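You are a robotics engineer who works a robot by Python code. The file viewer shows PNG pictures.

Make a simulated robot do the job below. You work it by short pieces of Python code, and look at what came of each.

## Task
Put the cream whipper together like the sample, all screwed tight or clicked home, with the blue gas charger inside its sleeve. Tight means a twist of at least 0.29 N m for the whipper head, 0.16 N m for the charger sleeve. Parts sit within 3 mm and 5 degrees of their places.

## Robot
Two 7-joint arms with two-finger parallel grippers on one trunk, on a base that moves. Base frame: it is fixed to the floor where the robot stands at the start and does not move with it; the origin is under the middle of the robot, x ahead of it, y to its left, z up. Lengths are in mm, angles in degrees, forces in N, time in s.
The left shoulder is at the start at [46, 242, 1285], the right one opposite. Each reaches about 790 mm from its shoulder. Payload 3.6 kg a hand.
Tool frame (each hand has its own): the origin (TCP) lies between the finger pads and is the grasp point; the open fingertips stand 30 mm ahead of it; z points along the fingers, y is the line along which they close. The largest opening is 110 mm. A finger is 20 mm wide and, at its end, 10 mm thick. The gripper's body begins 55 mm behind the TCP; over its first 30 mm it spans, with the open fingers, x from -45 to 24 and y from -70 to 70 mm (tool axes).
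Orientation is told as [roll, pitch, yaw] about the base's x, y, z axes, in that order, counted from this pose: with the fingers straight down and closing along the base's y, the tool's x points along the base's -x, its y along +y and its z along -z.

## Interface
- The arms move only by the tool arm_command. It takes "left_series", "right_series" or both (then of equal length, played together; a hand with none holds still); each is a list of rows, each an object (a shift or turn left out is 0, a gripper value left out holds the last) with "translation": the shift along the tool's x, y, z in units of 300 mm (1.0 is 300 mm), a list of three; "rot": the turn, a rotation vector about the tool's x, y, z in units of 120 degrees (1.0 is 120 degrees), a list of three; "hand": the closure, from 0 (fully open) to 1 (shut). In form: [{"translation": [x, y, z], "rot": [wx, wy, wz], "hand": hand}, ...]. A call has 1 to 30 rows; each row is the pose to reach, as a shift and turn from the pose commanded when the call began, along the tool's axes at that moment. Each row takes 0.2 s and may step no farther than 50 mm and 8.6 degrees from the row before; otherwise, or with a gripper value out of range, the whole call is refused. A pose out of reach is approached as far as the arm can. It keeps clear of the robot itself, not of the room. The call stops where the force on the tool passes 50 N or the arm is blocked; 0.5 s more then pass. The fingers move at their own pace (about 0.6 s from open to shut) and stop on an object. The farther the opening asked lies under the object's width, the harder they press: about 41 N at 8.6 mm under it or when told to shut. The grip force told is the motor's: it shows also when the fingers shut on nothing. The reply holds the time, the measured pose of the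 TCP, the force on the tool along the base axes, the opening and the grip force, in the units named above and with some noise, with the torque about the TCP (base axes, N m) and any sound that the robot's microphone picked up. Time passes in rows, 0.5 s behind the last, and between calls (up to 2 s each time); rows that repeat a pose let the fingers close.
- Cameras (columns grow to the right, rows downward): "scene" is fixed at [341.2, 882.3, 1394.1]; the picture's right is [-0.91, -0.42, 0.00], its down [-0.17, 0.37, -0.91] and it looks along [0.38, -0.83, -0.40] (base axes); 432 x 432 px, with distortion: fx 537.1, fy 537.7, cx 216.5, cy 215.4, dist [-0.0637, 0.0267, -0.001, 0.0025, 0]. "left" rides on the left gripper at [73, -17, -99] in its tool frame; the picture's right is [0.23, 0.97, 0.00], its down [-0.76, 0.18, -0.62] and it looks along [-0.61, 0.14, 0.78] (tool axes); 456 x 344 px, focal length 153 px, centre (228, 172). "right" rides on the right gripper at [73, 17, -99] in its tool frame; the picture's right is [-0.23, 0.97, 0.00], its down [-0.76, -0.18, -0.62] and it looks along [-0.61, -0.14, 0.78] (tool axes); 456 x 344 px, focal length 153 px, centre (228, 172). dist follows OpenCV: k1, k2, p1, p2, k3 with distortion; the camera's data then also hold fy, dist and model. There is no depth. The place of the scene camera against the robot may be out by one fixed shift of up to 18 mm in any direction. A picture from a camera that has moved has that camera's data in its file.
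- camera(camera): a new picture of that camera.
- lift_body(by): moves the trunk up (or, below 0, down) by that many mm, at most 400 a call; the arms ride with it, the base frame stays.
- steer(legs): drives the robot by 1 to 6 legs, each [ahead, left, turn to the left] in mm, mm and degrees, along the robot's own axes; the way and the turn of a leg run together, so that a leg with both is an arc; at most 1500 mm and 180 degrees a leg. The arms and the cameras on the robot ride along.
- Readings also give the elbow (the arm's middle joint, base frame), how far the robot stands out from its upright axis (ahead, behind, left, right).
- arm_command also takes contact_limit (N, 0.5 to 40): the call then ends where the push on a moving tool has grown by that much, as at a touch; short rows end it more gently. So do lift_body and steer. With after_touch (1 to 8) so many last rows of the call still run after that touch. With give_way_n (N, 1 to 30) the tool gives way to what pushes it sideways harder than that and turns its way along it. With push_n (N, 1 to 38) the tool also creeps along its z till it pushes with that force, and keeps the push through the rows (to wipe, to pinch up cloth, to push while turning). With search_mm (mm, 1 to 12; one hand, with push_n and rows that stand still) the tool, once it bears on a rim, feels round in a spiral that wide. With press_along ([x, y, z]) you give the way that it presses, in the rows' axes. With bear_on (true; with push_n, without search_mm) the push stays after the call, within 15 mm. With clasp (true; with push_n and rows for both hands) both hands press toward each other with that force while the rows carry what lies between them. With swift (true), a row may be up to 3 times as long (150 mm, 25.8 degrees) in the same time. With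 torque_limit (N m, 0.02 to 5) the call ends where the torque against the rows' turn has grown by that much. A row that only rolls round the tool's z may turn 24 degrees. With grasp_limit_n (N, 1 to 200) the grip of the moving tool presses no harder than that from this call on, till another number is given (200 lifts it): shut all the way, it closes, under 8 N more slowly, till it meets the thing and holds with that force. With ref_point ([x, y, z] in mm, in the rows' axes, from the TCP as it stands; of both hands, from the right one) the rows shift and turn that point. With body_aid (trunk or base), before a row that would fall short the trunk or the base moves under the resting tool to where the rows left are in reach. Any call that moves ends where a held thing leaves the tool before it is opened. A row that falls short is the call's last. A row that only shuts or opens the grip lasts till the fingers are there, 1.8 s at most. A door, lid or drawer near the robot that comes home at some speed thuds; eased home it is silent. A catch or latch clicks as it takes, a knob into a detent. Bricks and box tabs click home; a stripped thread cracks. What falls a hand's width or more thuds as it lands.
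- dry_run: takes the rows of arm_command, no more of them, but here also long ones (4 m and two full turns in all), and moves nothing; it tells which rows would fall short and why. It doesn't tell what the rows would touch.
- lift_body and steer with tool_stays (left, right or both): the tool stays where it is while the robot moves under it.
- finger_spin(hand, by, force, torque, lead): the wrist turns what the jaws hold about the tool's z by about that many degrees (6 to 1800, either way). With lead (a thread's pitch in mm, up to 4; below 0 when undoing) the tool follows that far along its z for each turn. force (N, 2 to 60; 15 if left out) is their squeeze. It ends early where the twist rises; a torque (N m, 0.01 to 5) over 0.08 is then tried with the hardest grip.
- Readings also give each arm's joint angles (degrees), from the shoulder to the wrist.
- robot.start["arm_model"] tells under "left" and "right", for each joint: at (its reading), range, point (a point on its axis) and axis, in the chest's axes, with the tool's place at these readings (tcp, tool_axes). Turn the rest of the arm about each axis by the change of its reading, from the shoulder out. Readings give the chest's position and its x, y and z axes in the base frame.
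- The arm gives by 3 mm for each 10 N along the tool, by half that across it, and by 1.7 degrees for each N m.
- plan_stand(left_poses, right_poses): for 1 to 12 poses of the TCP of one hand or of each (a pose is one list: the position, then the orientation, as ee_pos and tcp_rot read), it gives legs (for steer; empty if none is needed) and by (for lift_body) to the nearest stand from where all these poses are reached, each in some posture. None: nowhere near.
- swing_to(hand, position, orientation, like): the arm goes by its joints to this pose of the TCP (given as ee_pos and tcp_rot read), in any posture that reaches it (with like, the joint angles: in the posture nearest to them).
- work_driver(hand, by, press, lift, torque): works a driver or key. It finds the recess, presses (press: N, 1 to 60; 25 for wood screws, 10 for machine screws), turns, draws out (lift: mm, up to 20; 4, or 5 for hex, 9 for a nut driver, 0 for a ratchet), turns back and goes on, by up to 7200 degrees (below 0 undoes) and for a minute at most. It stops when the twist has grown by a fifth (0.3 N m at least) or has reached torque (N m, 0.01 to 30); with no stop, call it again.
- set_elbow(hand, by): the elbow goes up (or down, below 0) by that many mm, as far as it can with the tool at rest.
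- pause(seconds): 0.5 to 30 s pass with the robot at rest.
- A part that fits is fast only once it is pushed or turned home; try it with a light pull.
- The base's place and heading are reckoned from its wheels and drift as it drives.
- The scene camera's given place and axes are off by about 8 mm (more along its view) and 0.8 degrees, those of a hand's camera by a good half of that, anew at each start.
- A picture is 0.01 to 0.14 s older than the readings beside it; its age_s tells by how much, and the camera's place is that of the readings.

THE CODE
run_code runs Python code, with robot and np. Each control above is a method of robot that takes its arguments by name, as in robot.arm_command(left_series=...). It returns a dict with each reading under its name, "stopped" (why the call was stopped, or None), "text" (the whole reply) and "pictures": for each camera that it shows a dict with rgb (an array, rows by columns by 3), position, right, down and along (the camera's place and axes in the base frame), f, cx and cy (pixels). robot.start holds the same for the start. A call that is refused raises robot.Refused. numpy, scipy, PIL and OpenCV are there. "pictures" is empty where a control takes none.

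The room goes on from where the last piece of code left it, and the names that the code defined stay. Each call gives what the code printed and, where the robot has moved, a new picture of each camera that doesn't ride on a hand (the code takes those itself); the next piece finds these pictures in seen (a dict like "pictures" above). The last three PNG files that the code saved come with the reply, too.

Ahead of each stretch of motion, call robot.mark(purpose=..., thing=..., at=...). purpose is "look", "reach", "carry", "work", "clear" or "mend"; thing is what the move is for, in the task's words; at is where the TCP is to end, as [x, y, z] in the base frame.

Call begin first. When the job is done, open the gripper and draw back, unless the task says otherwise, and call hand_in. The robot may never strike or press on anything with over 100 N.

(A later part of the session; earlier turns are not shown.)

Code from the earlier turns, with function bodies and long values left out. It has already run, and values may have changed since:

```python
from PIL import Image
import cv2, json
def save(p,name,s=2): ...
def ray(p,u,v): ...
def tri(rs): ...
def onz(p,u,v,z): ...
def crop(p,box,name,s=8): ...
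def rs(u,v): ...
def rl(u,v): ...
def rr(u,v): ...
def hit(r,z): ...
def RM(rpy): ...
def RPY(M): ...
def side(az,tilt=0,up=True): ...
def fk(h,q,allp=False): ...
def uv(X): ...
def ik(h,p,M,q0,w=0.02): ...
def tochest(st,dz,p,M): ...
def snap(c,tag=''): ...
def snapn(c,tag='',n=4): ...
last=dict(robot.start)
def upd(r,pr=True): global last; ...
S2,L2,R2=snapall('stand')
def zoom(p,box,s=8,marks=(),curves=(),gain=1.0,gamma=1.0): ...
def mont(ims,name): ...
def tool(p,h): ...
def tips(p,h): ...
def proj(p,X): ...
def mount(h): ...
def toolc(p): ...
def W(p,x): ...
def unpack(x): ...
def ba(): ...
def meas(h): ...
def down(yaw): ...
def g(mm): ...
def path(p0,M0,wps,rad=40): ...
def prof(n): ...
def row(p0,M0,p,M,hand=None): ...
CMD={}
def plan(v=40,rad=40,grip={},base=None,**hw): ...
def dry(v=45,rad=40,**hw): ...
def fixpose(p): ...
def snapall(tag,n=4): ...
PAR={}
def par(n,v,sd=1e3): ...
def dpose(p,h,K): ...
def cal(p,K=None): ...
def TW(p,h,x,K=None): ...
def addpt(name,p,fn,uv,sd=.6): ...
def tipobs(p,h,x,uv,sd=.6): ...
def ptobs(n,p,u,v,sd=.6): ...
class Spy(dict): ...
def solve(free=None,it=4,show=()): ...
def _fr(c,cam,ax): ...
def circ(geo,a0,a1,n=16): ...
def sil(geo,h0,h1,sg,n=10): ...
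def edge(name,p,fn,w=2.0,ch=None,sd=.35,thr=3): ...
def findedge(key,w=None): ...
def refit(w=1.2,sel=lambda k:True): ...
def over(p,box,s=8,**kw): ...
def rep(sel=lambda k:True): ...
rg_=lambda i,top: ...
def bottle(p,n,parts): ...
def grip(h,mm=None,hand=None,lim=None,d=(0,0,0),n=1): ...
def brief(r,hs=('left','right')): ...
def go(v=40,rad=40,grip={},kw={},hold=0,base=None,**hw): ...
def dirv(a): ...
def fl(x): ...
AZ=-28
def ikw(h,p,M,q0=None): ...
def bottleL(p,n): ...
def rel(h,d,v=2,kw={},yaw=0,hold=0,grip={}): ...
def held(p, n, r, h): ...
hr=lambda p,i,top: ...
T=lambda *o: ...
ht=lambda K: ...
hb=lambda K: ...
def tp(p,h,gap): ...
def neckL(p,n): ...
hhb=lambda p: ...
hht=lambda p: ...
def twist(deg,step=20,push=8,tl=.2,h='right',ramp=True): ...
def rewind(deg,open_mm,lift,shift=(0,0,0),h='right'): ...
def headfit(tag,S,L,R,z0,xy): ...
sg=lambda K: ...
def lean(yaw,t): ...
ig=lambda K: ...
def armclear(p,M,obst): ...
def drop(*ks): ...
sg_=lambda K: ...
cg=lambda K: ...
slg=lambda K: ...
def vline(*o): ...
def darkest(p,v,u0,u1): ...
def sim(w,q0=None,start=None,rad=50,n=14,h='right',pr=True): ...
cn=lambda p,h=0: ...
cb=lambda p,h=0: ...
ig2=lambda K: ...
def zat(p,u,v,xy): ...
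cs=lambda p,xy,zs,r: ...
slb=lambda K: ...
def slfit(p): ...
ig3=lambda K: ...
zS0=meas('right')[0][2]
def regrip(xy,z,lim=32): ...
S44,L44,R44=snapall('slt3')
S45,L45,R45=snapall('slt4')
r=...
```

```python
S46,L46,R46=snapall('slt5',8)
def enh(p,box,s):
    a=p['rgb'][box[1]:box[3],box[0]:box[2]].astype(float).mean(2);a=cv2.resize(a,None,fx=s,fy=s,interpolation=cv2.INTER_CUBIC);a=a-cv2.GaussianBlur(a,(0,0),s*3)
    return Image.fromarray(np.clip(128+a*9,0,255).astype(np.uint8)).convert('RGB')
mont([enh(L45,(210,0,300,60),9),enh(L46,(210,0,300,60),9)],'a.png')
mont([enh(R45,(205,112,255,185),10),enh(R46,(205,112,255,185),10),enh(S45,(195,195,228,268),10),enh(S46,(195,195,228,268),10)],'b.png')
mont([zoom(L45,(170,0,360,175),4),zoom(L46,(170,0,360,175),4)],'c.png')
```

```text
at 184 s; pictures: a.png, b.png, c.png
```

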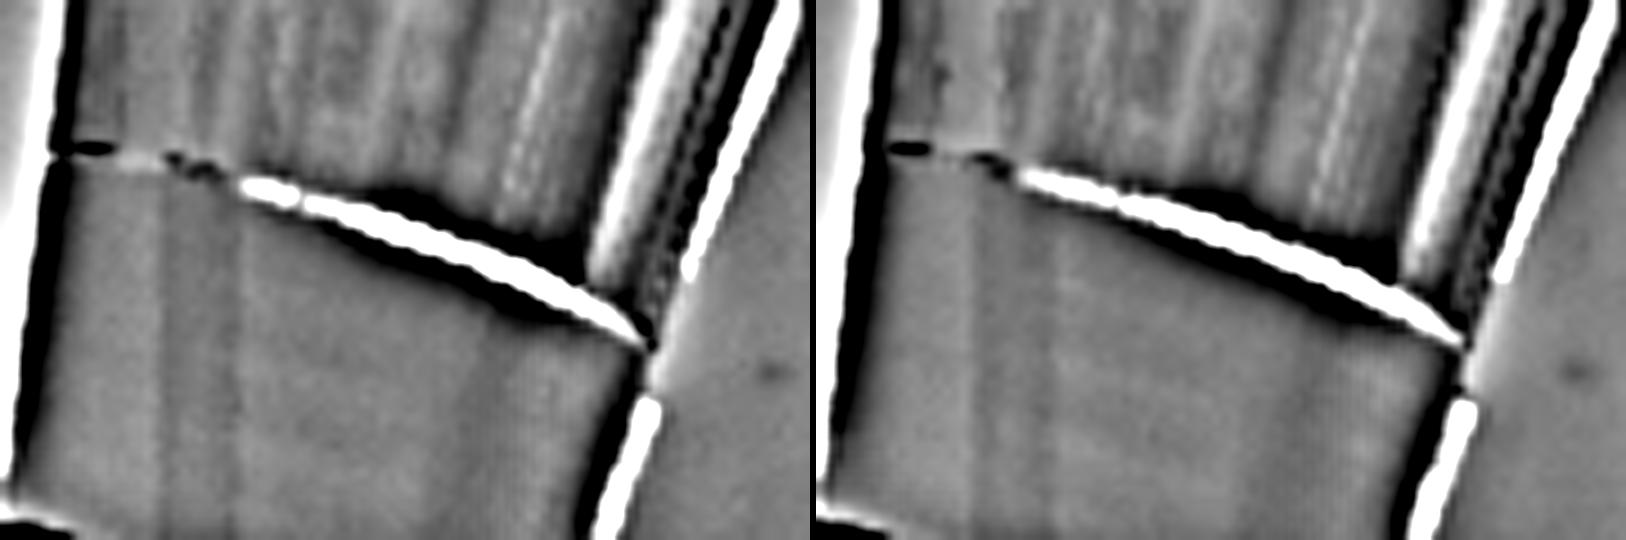

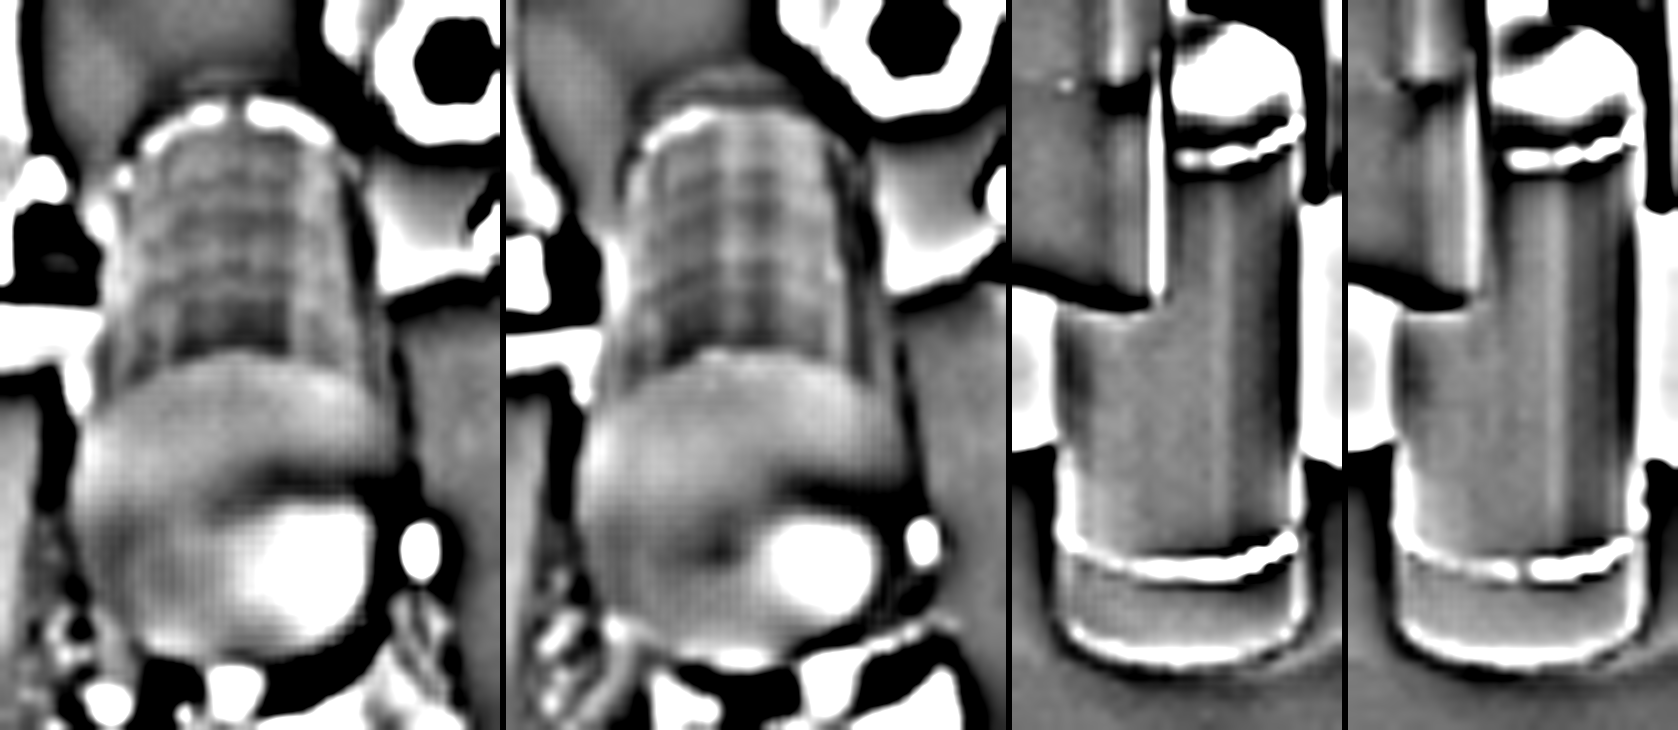

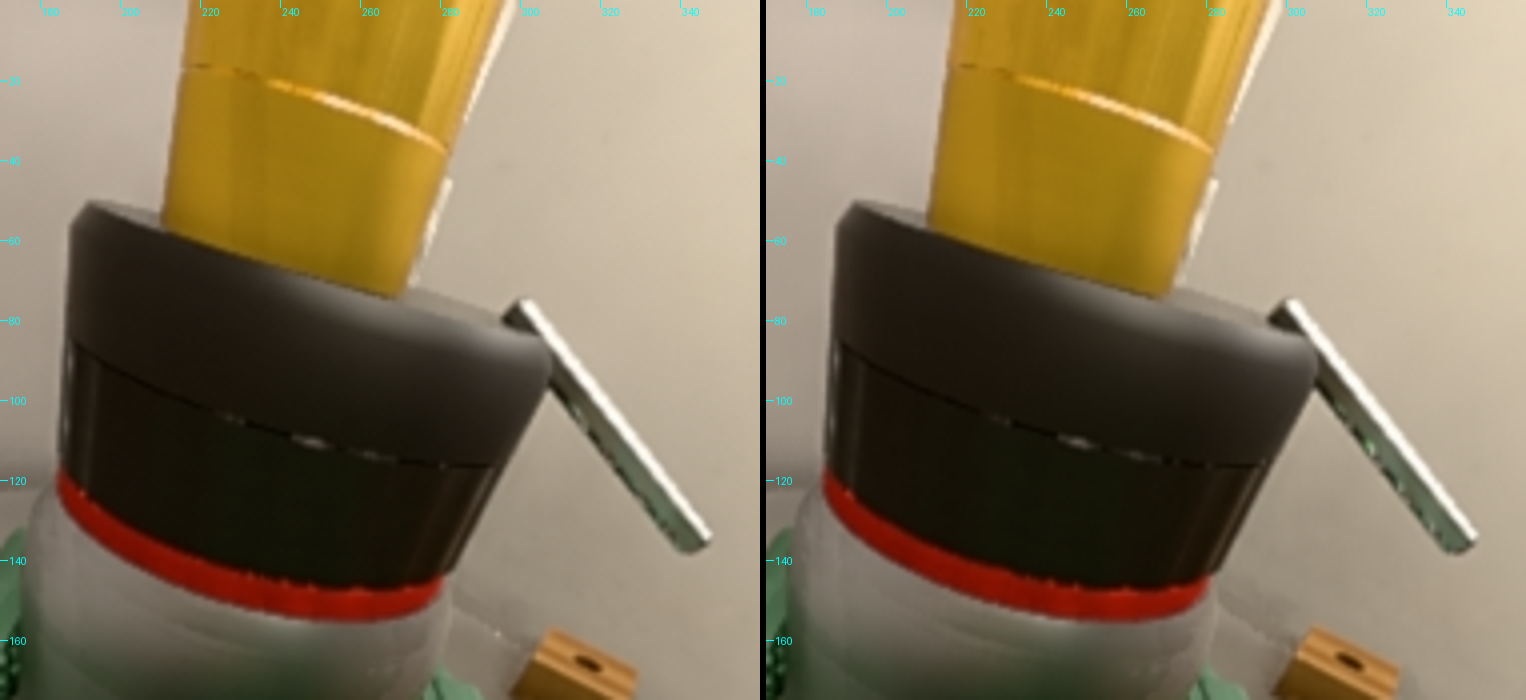

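```python
rows=[{'hand':1}]+[{'rot':[0,0,a/120],'hand':1} for a in (.7,1.4,2.1,2.6,2.6,2.6)]
r=upd(robot.arm_command(right_series=rows,grasp_limit_n=200),False);brief(r)
S47,L47,R47=snapall('slt6',8);mont([enh(L46,(210,0,300,60),9),enh(L47,(210,0,300,60),9)],'a.png')
```

```text
t 185.4 stopped: None {'left_mean force': [0.25, -0.78, -8.55], 'right_mean force': [0.02, 0.39, -0.02], "right joints allow a turn about the tool's z of": [120.0, -250.0]}
  left [607.9, 339.3, 1009.9] [-54.8, 89.7, 96.5] F [0.1, -1.1, -8.6] T [0.03, 0.0, -0.15] gap 76.9 40.6 q [ 29.  10. -70.  98. 128.  26.  65.]
  right [600.6, 351.7, 1162.2] [0.0, 0.2, 159.8] F [-0.4, 0.7, -0.2] T [0.01, 0.01, 0.18] gap 28.6 39.2 q [ 102.   37.  -86.  112. -121.  118.   78.]
at 185 s; pictures: scene, a.png
```

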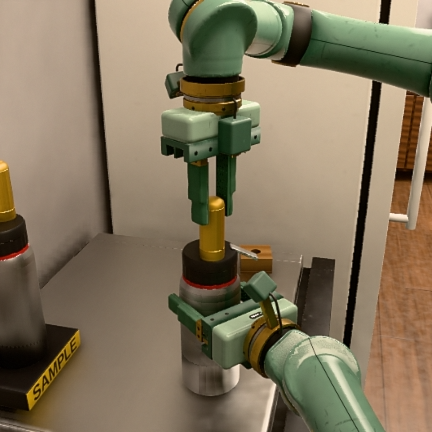

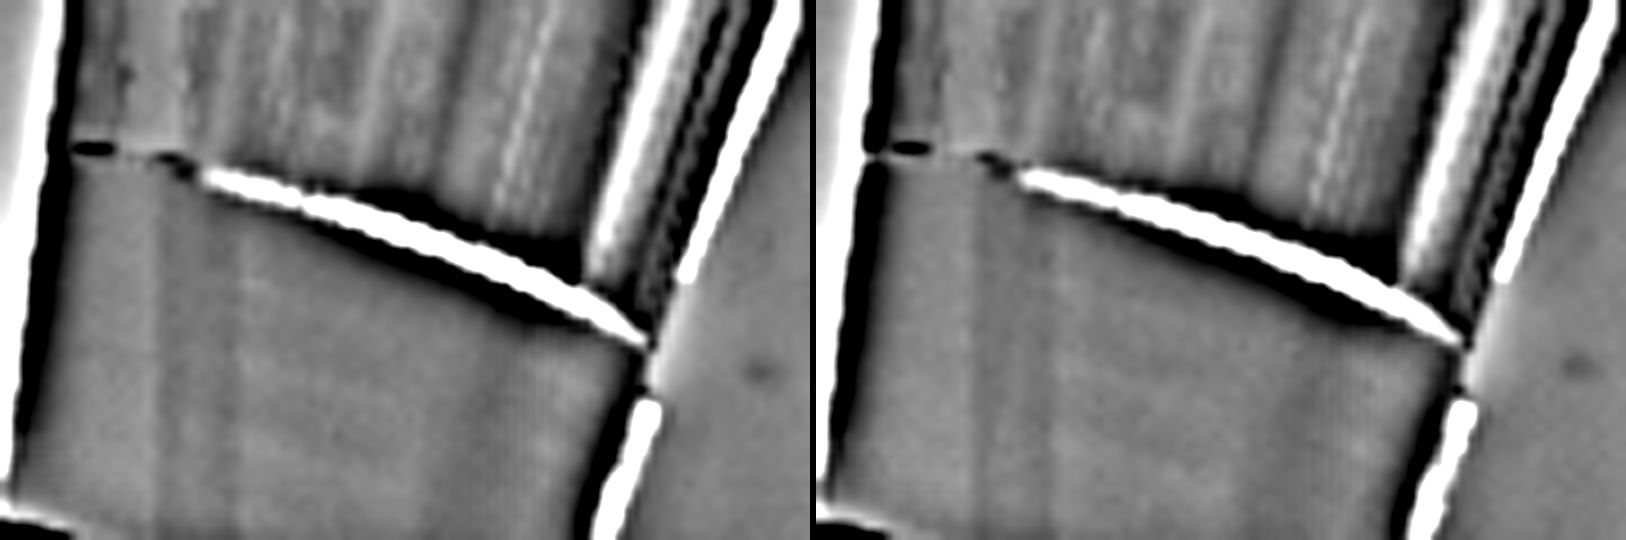

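```python
r=twist(5,1.7,0,0,ramp=False);print(r.get('heard'))
S48,L48,R48=snapall('slt7',8);mont([enh(L47,(210,0,300,60),9),enh(L48,(210,0,300,60),9)],'a.png')
```

```text
t 186.4 stopped: None {"right joints allow a turn about the tool's z of": [110.0, -260.0]}
  left [608.1, 339.6, 1009.9] [-46.0, 89.8, 105.1] F [1.0, -0.3, -8.1] T [0.03, 0.02, -0.19] gap 76.9 40.5 q [ 30.  10. -70.  98. 128.  25.  65.]
  right [601.0, 352.1, 1162.2] [-0.1, 0.2, 154.7] F [0.0, 0.4, -0.5] T [0.08, 0.0, 0.19] gap 27.9 38.8 q [ 101.   37.  -85.  112. -122.  119.   83.]
None
at 186 s; pictures: scene, a.png
```

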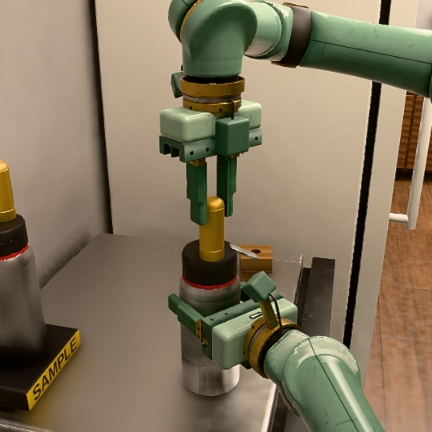

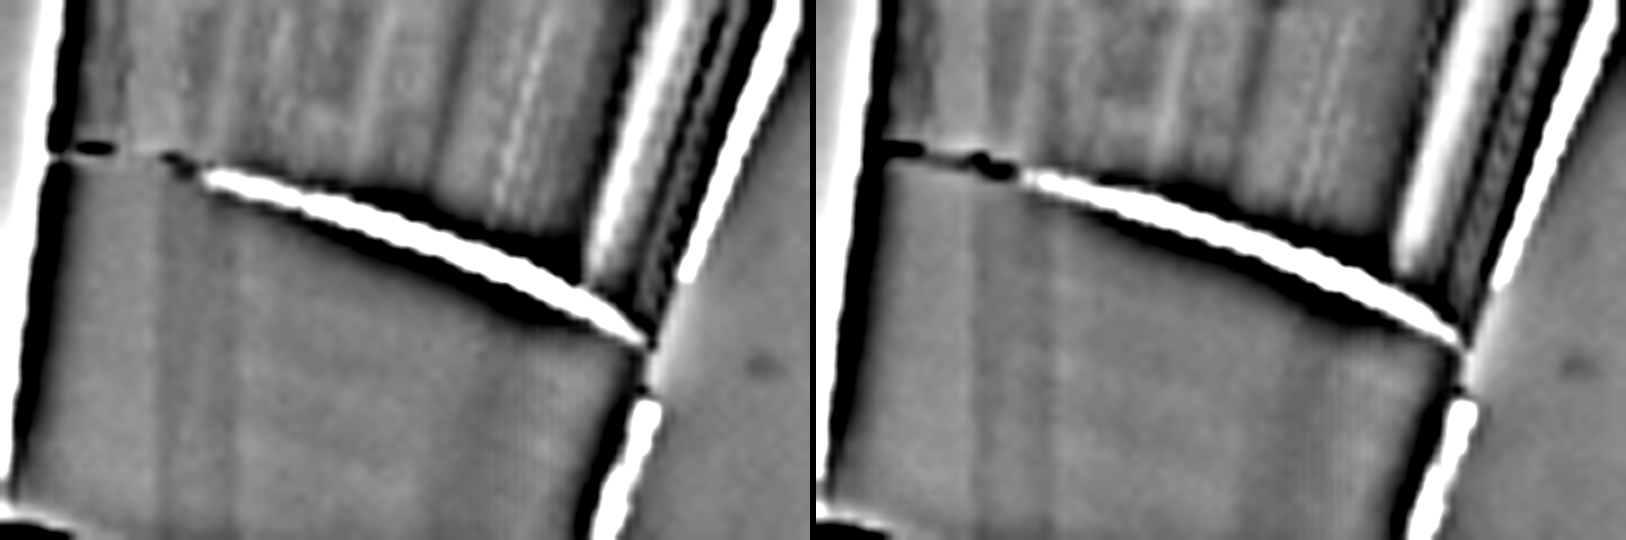

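```python
r=twist(4,1.4,0,0,ramp=False);print(r.get('heard'))
S49,L49,R49=snapall('slt8',8);mont([enh(L48,(210,0,300,60),9),enh(L49,(210,0,300,60),9)],'a.png')
mont([zoom(L45,(170,0,360,175),4),zoom(L49,(170,0,360,175),4)],'c.png')
```

```text
t 187.5 stopped: None {"right joints allow a turn about the tool's z of": [110.0, -260.0]}
  left [607.9, 339.8, 1009.8] [-57.0, 89.7, 94.2] F [0.2, 0.9, -8.1] T [-0.07, -0.02, -0.27] gap 76.9 41.2 q [ 29.  10. -70.  98. 128.  25.  65.]
  right [601.4, 352.8, 1161.7] [0.2, 0.2, 150.6] F [0.1, -1.5, 0.1] T [-0.06, 0.03, 0.24] gap 27.9 38.4 q [ 101.   37.  -85.  112. -122.  119.   87.]
None
at 187 s; pictures: scene, a.png, c.png
```

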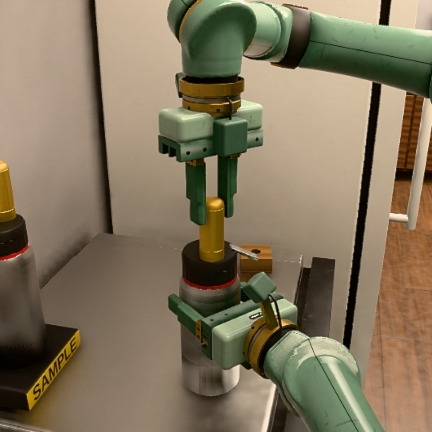

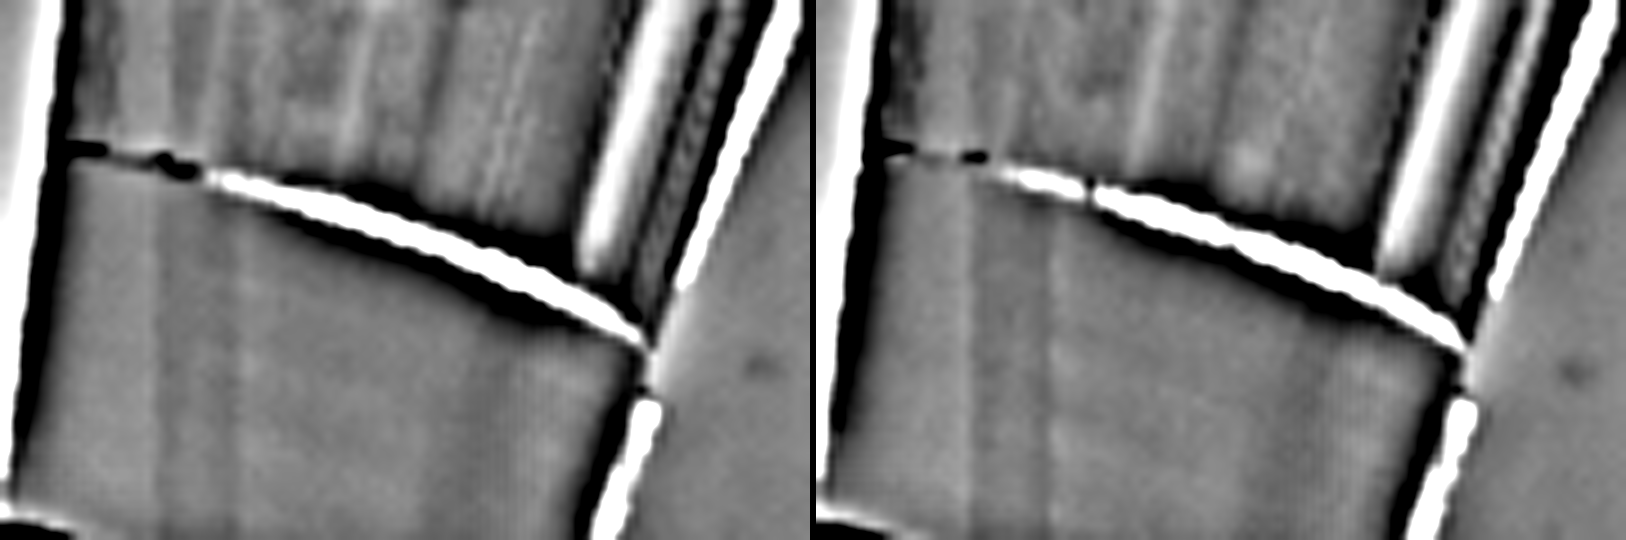

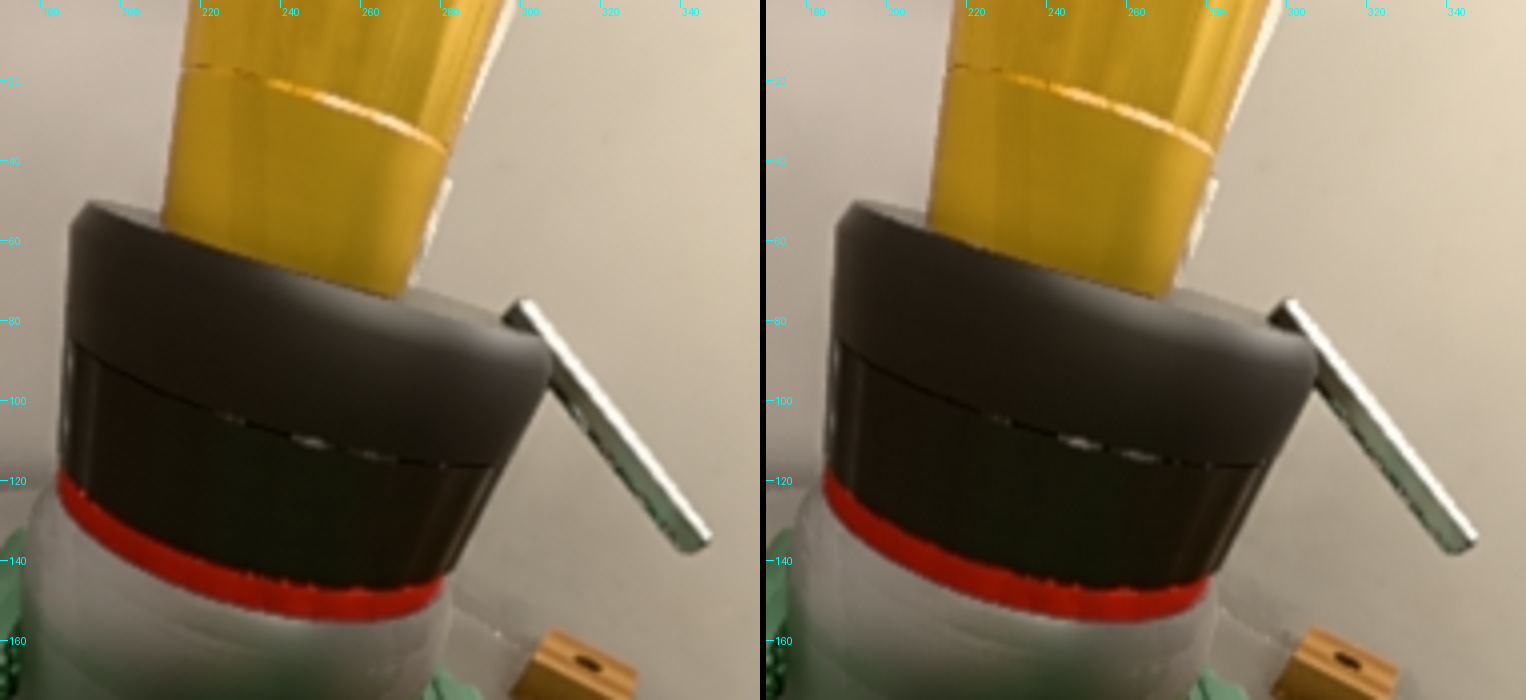

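```python
robot.mark(purpose='clear',thing='charger sleeve',at=[601,352,1217])
p0,M0=meas('right')
rows=[{'hand':g(60)}]+[row(p0,M0,p0+[0,0,55*s],M0) for s in prof(4)]
r=upd(robot.arm_command(right_series=rows),False);brief(r);CMD['right']=None;CMD['left']=None
pl,Ml=meas('left');dest=np.r_[(PAR['b0']+PAR['b1'])/2,pl[2]]-5.5*dirv(AZ)
robot.mark(purpose='carry',thing='cream whipper',at=fl(dest))
r=go(v=15,rad=12,grip={'right':(110,.2)},left=[(pl+[0,0,11],Ml),(dest+[0,0,11],Ml),(dest+[0,0,1],Ml)],right=[([590,270,1275],M0)])
r=rel('left',(0,0,-4.5),v=1.3,kw=dict(contact_limit=12))
S50,L50,R50=snapall('setback');save(R50,'right.png')
```

```text
t 189.1 stopped: None {"right joints allow a turn about the tool's z of": [110.0, -260.0]}
  left [608.0, 339.5, 1009.8] [-58.8, 89.7, 92.7] F [0.2, 0.1, -9.1] T [-0.02, 0.0, -0.01] gap 76.9 40.8 q [ 29.  10. -70.  98. 127.  26.  65.]
  right [602.7, 352.9, 1216.6] [0.2, 0.1, 150.6] F [0.3, -0.2, -0.1] T [0.01, 0.01, -0.02] gap 60.5 0.0 q [ 108.   36.  -84.  108. -118.  125.   82.]
t 192.7 stopped: None {"left joints allow a turn about the tool's z of": [310.0, -130.0], "right joints allow a turn about the tool's z of": [110.0, -250.0]}
  left [695.2, 397.8, 1012.8] [-41.0, 89.6, 110.6] F [0.7, 0.1, -10.5] T [0.03, 0.04, -0.01] gap 76.9 40.7 q [ 38.   7. -63.  82. 134.  10.  73.]
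  right [588.8, 269.8, 1276.4] [0.1, 0.0, 150.6] F [0.1, -0.7, -0.4] T [-0.01, -0.01, -0.04] gap 109.9 0.0 q [ 118.   49.  -83.  115. -114.  134.   73.]
t 193.8 stopped: None {"left joints allow a turn about the tool's z of": [310.0, -130.0]}
  left [694.7, 395.9, 1008.7] [-80.2, 89.7, 71.3] F [0.5, 0.2, -7.8] T [-0.06, -0.06, 0.03] gap 76.9 40.8 q [ 37.   7. -62.  81. 134.   9.  73.]
at 194 s; pictures: scene, right.png
```

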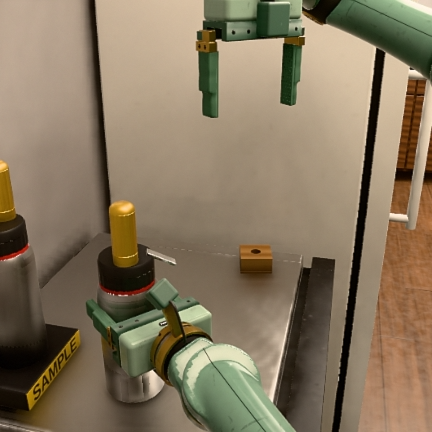

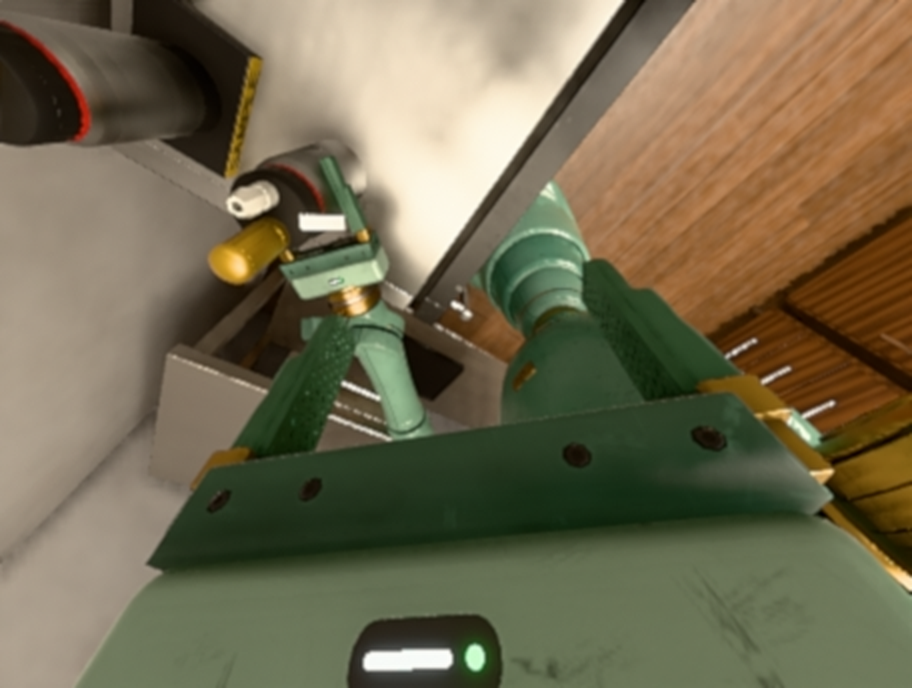

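```python
pl,Ml=meas('left');back=pl-190*dirv(AZ)+[0,0,25]
robot.mark(purpose='clear',thing='cream whipper',at=fl(back))
rows=[row(pl,Ml,pl+[0,0,-1.5],Ml),row(pl,Ml,pl+[0,0,-1.5],Ml,0)]
r=upd(robot.arm_command(left_series=rows),False);brief(r,['left']);CMD['left']=None
if r['left_finger_gap']>100:
    r=go(v=32,rad=40,left=[(pl-90*dirv(AZ),Ml),(back,Ml)])
S51,L51,R51=snapall('end',6)
mont([zoom(L51,(100,0,350,200),4),zoom(R51,(0,0,220,160),4)],'a.png');mont([zoom(S2,(0,140,300,432),3),zoom(S51,(0,140,300,432),3)],'b.png')
```

```text
t 195.2 stopped: None {"left joints allow a turn about the tool's z of": [310.0, -130.0]}
  left [695.7, 395.9, 1004.5] [-76.2, 89.7, 75.5] F [0.4, -0.4, 1.4] T [-0.01, 0.04, -0.01] gap 109.9 0.1 q [ 36.   6. -61.  80. 133.   8.  73.]
t 197.5 stopped: None {"left joints allow a turn about the tool's z of": [280.0, -130.0]}
  left [527.2, 489.5, 1035.9] [-45.3, 89.7, 105.8] F [-0.2, 0.3, -0.3] T [-0.01, -0.02, -0.02] gap 109.9 0.1 q [ 23.  40. -62. 122. 133.  18.  72.]
at 197 s; pictures: scene, a.png, b.png
```

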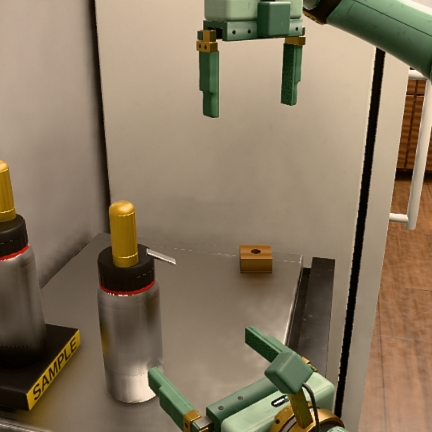

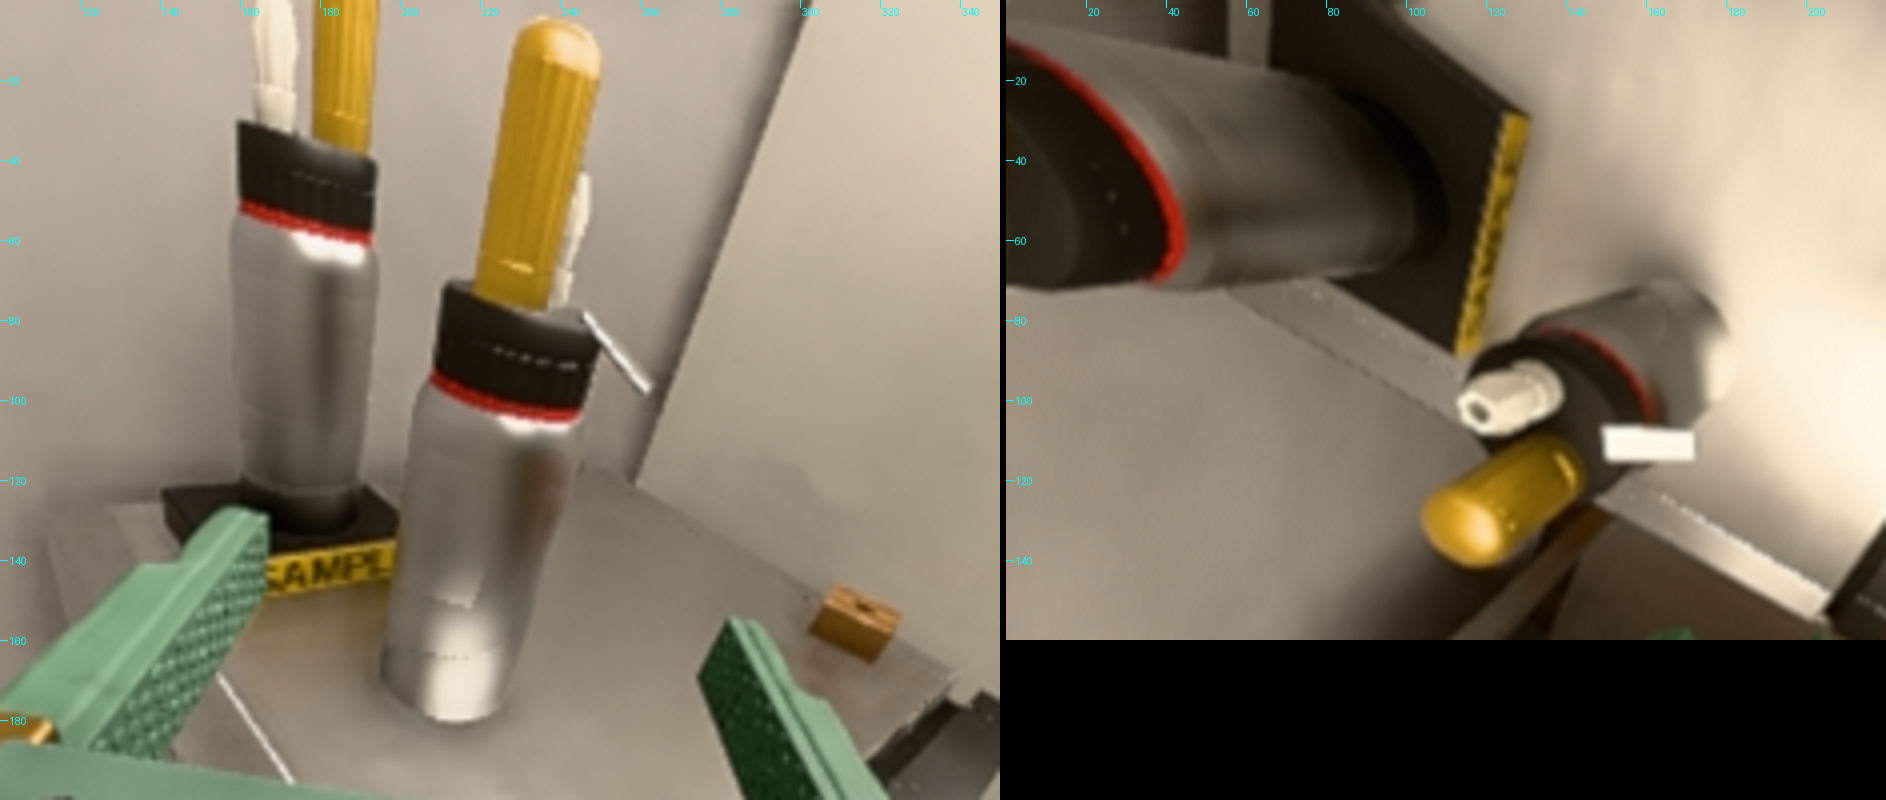

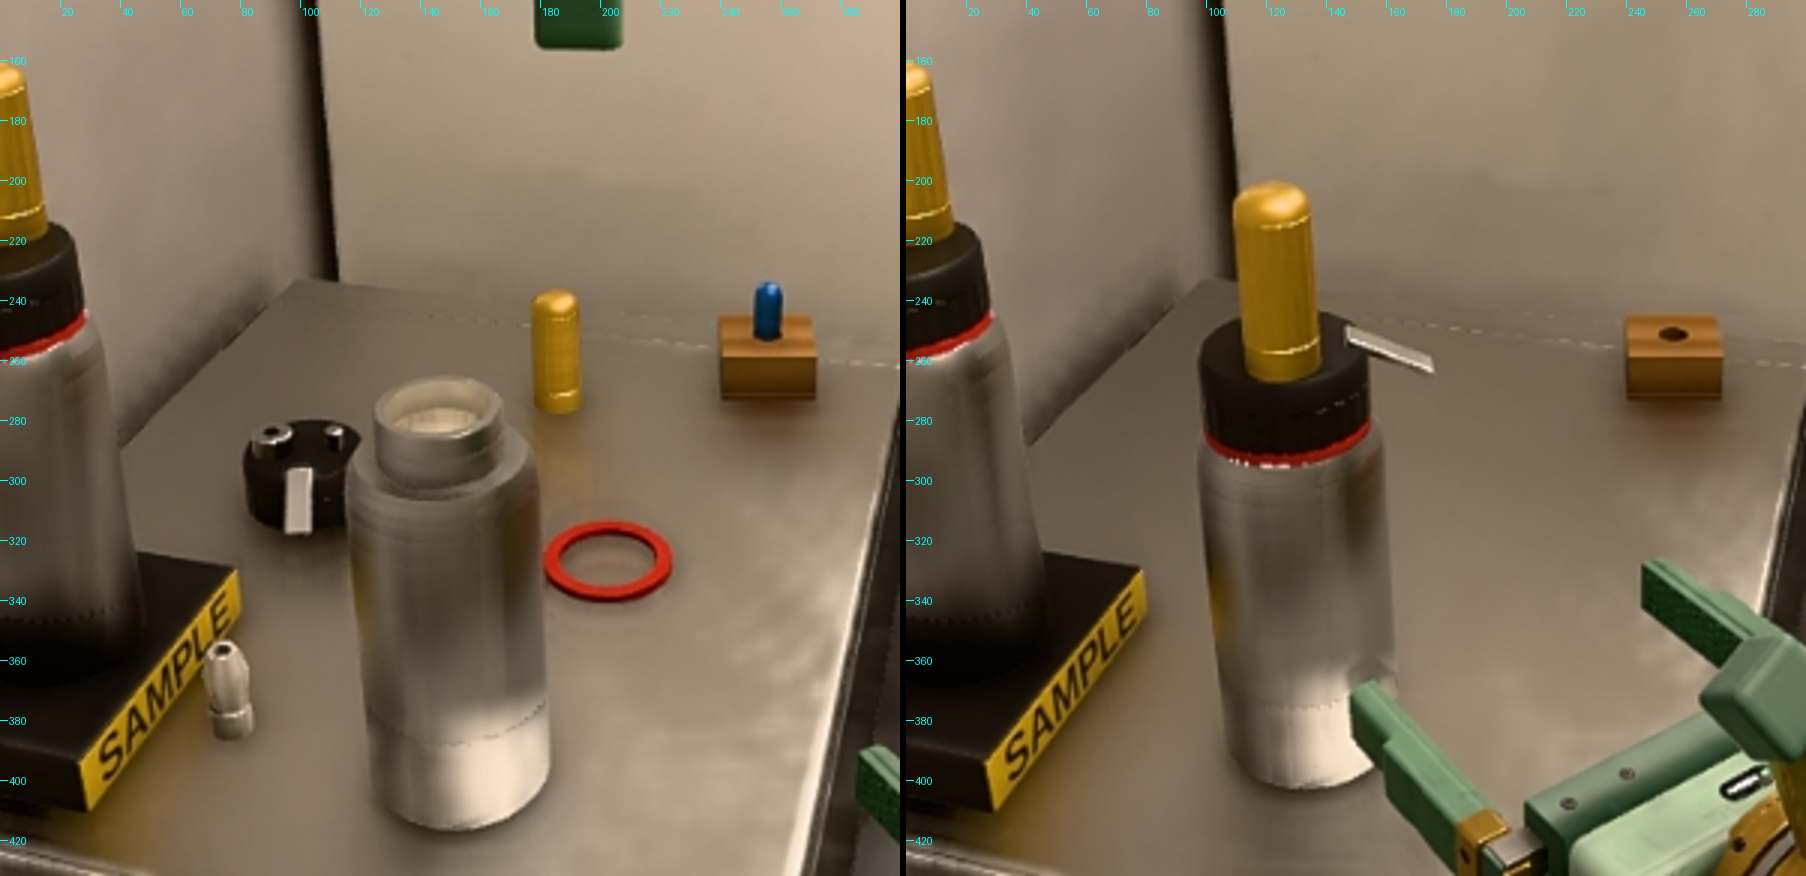

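Request:
hand_in()

```text
Handed in.
```

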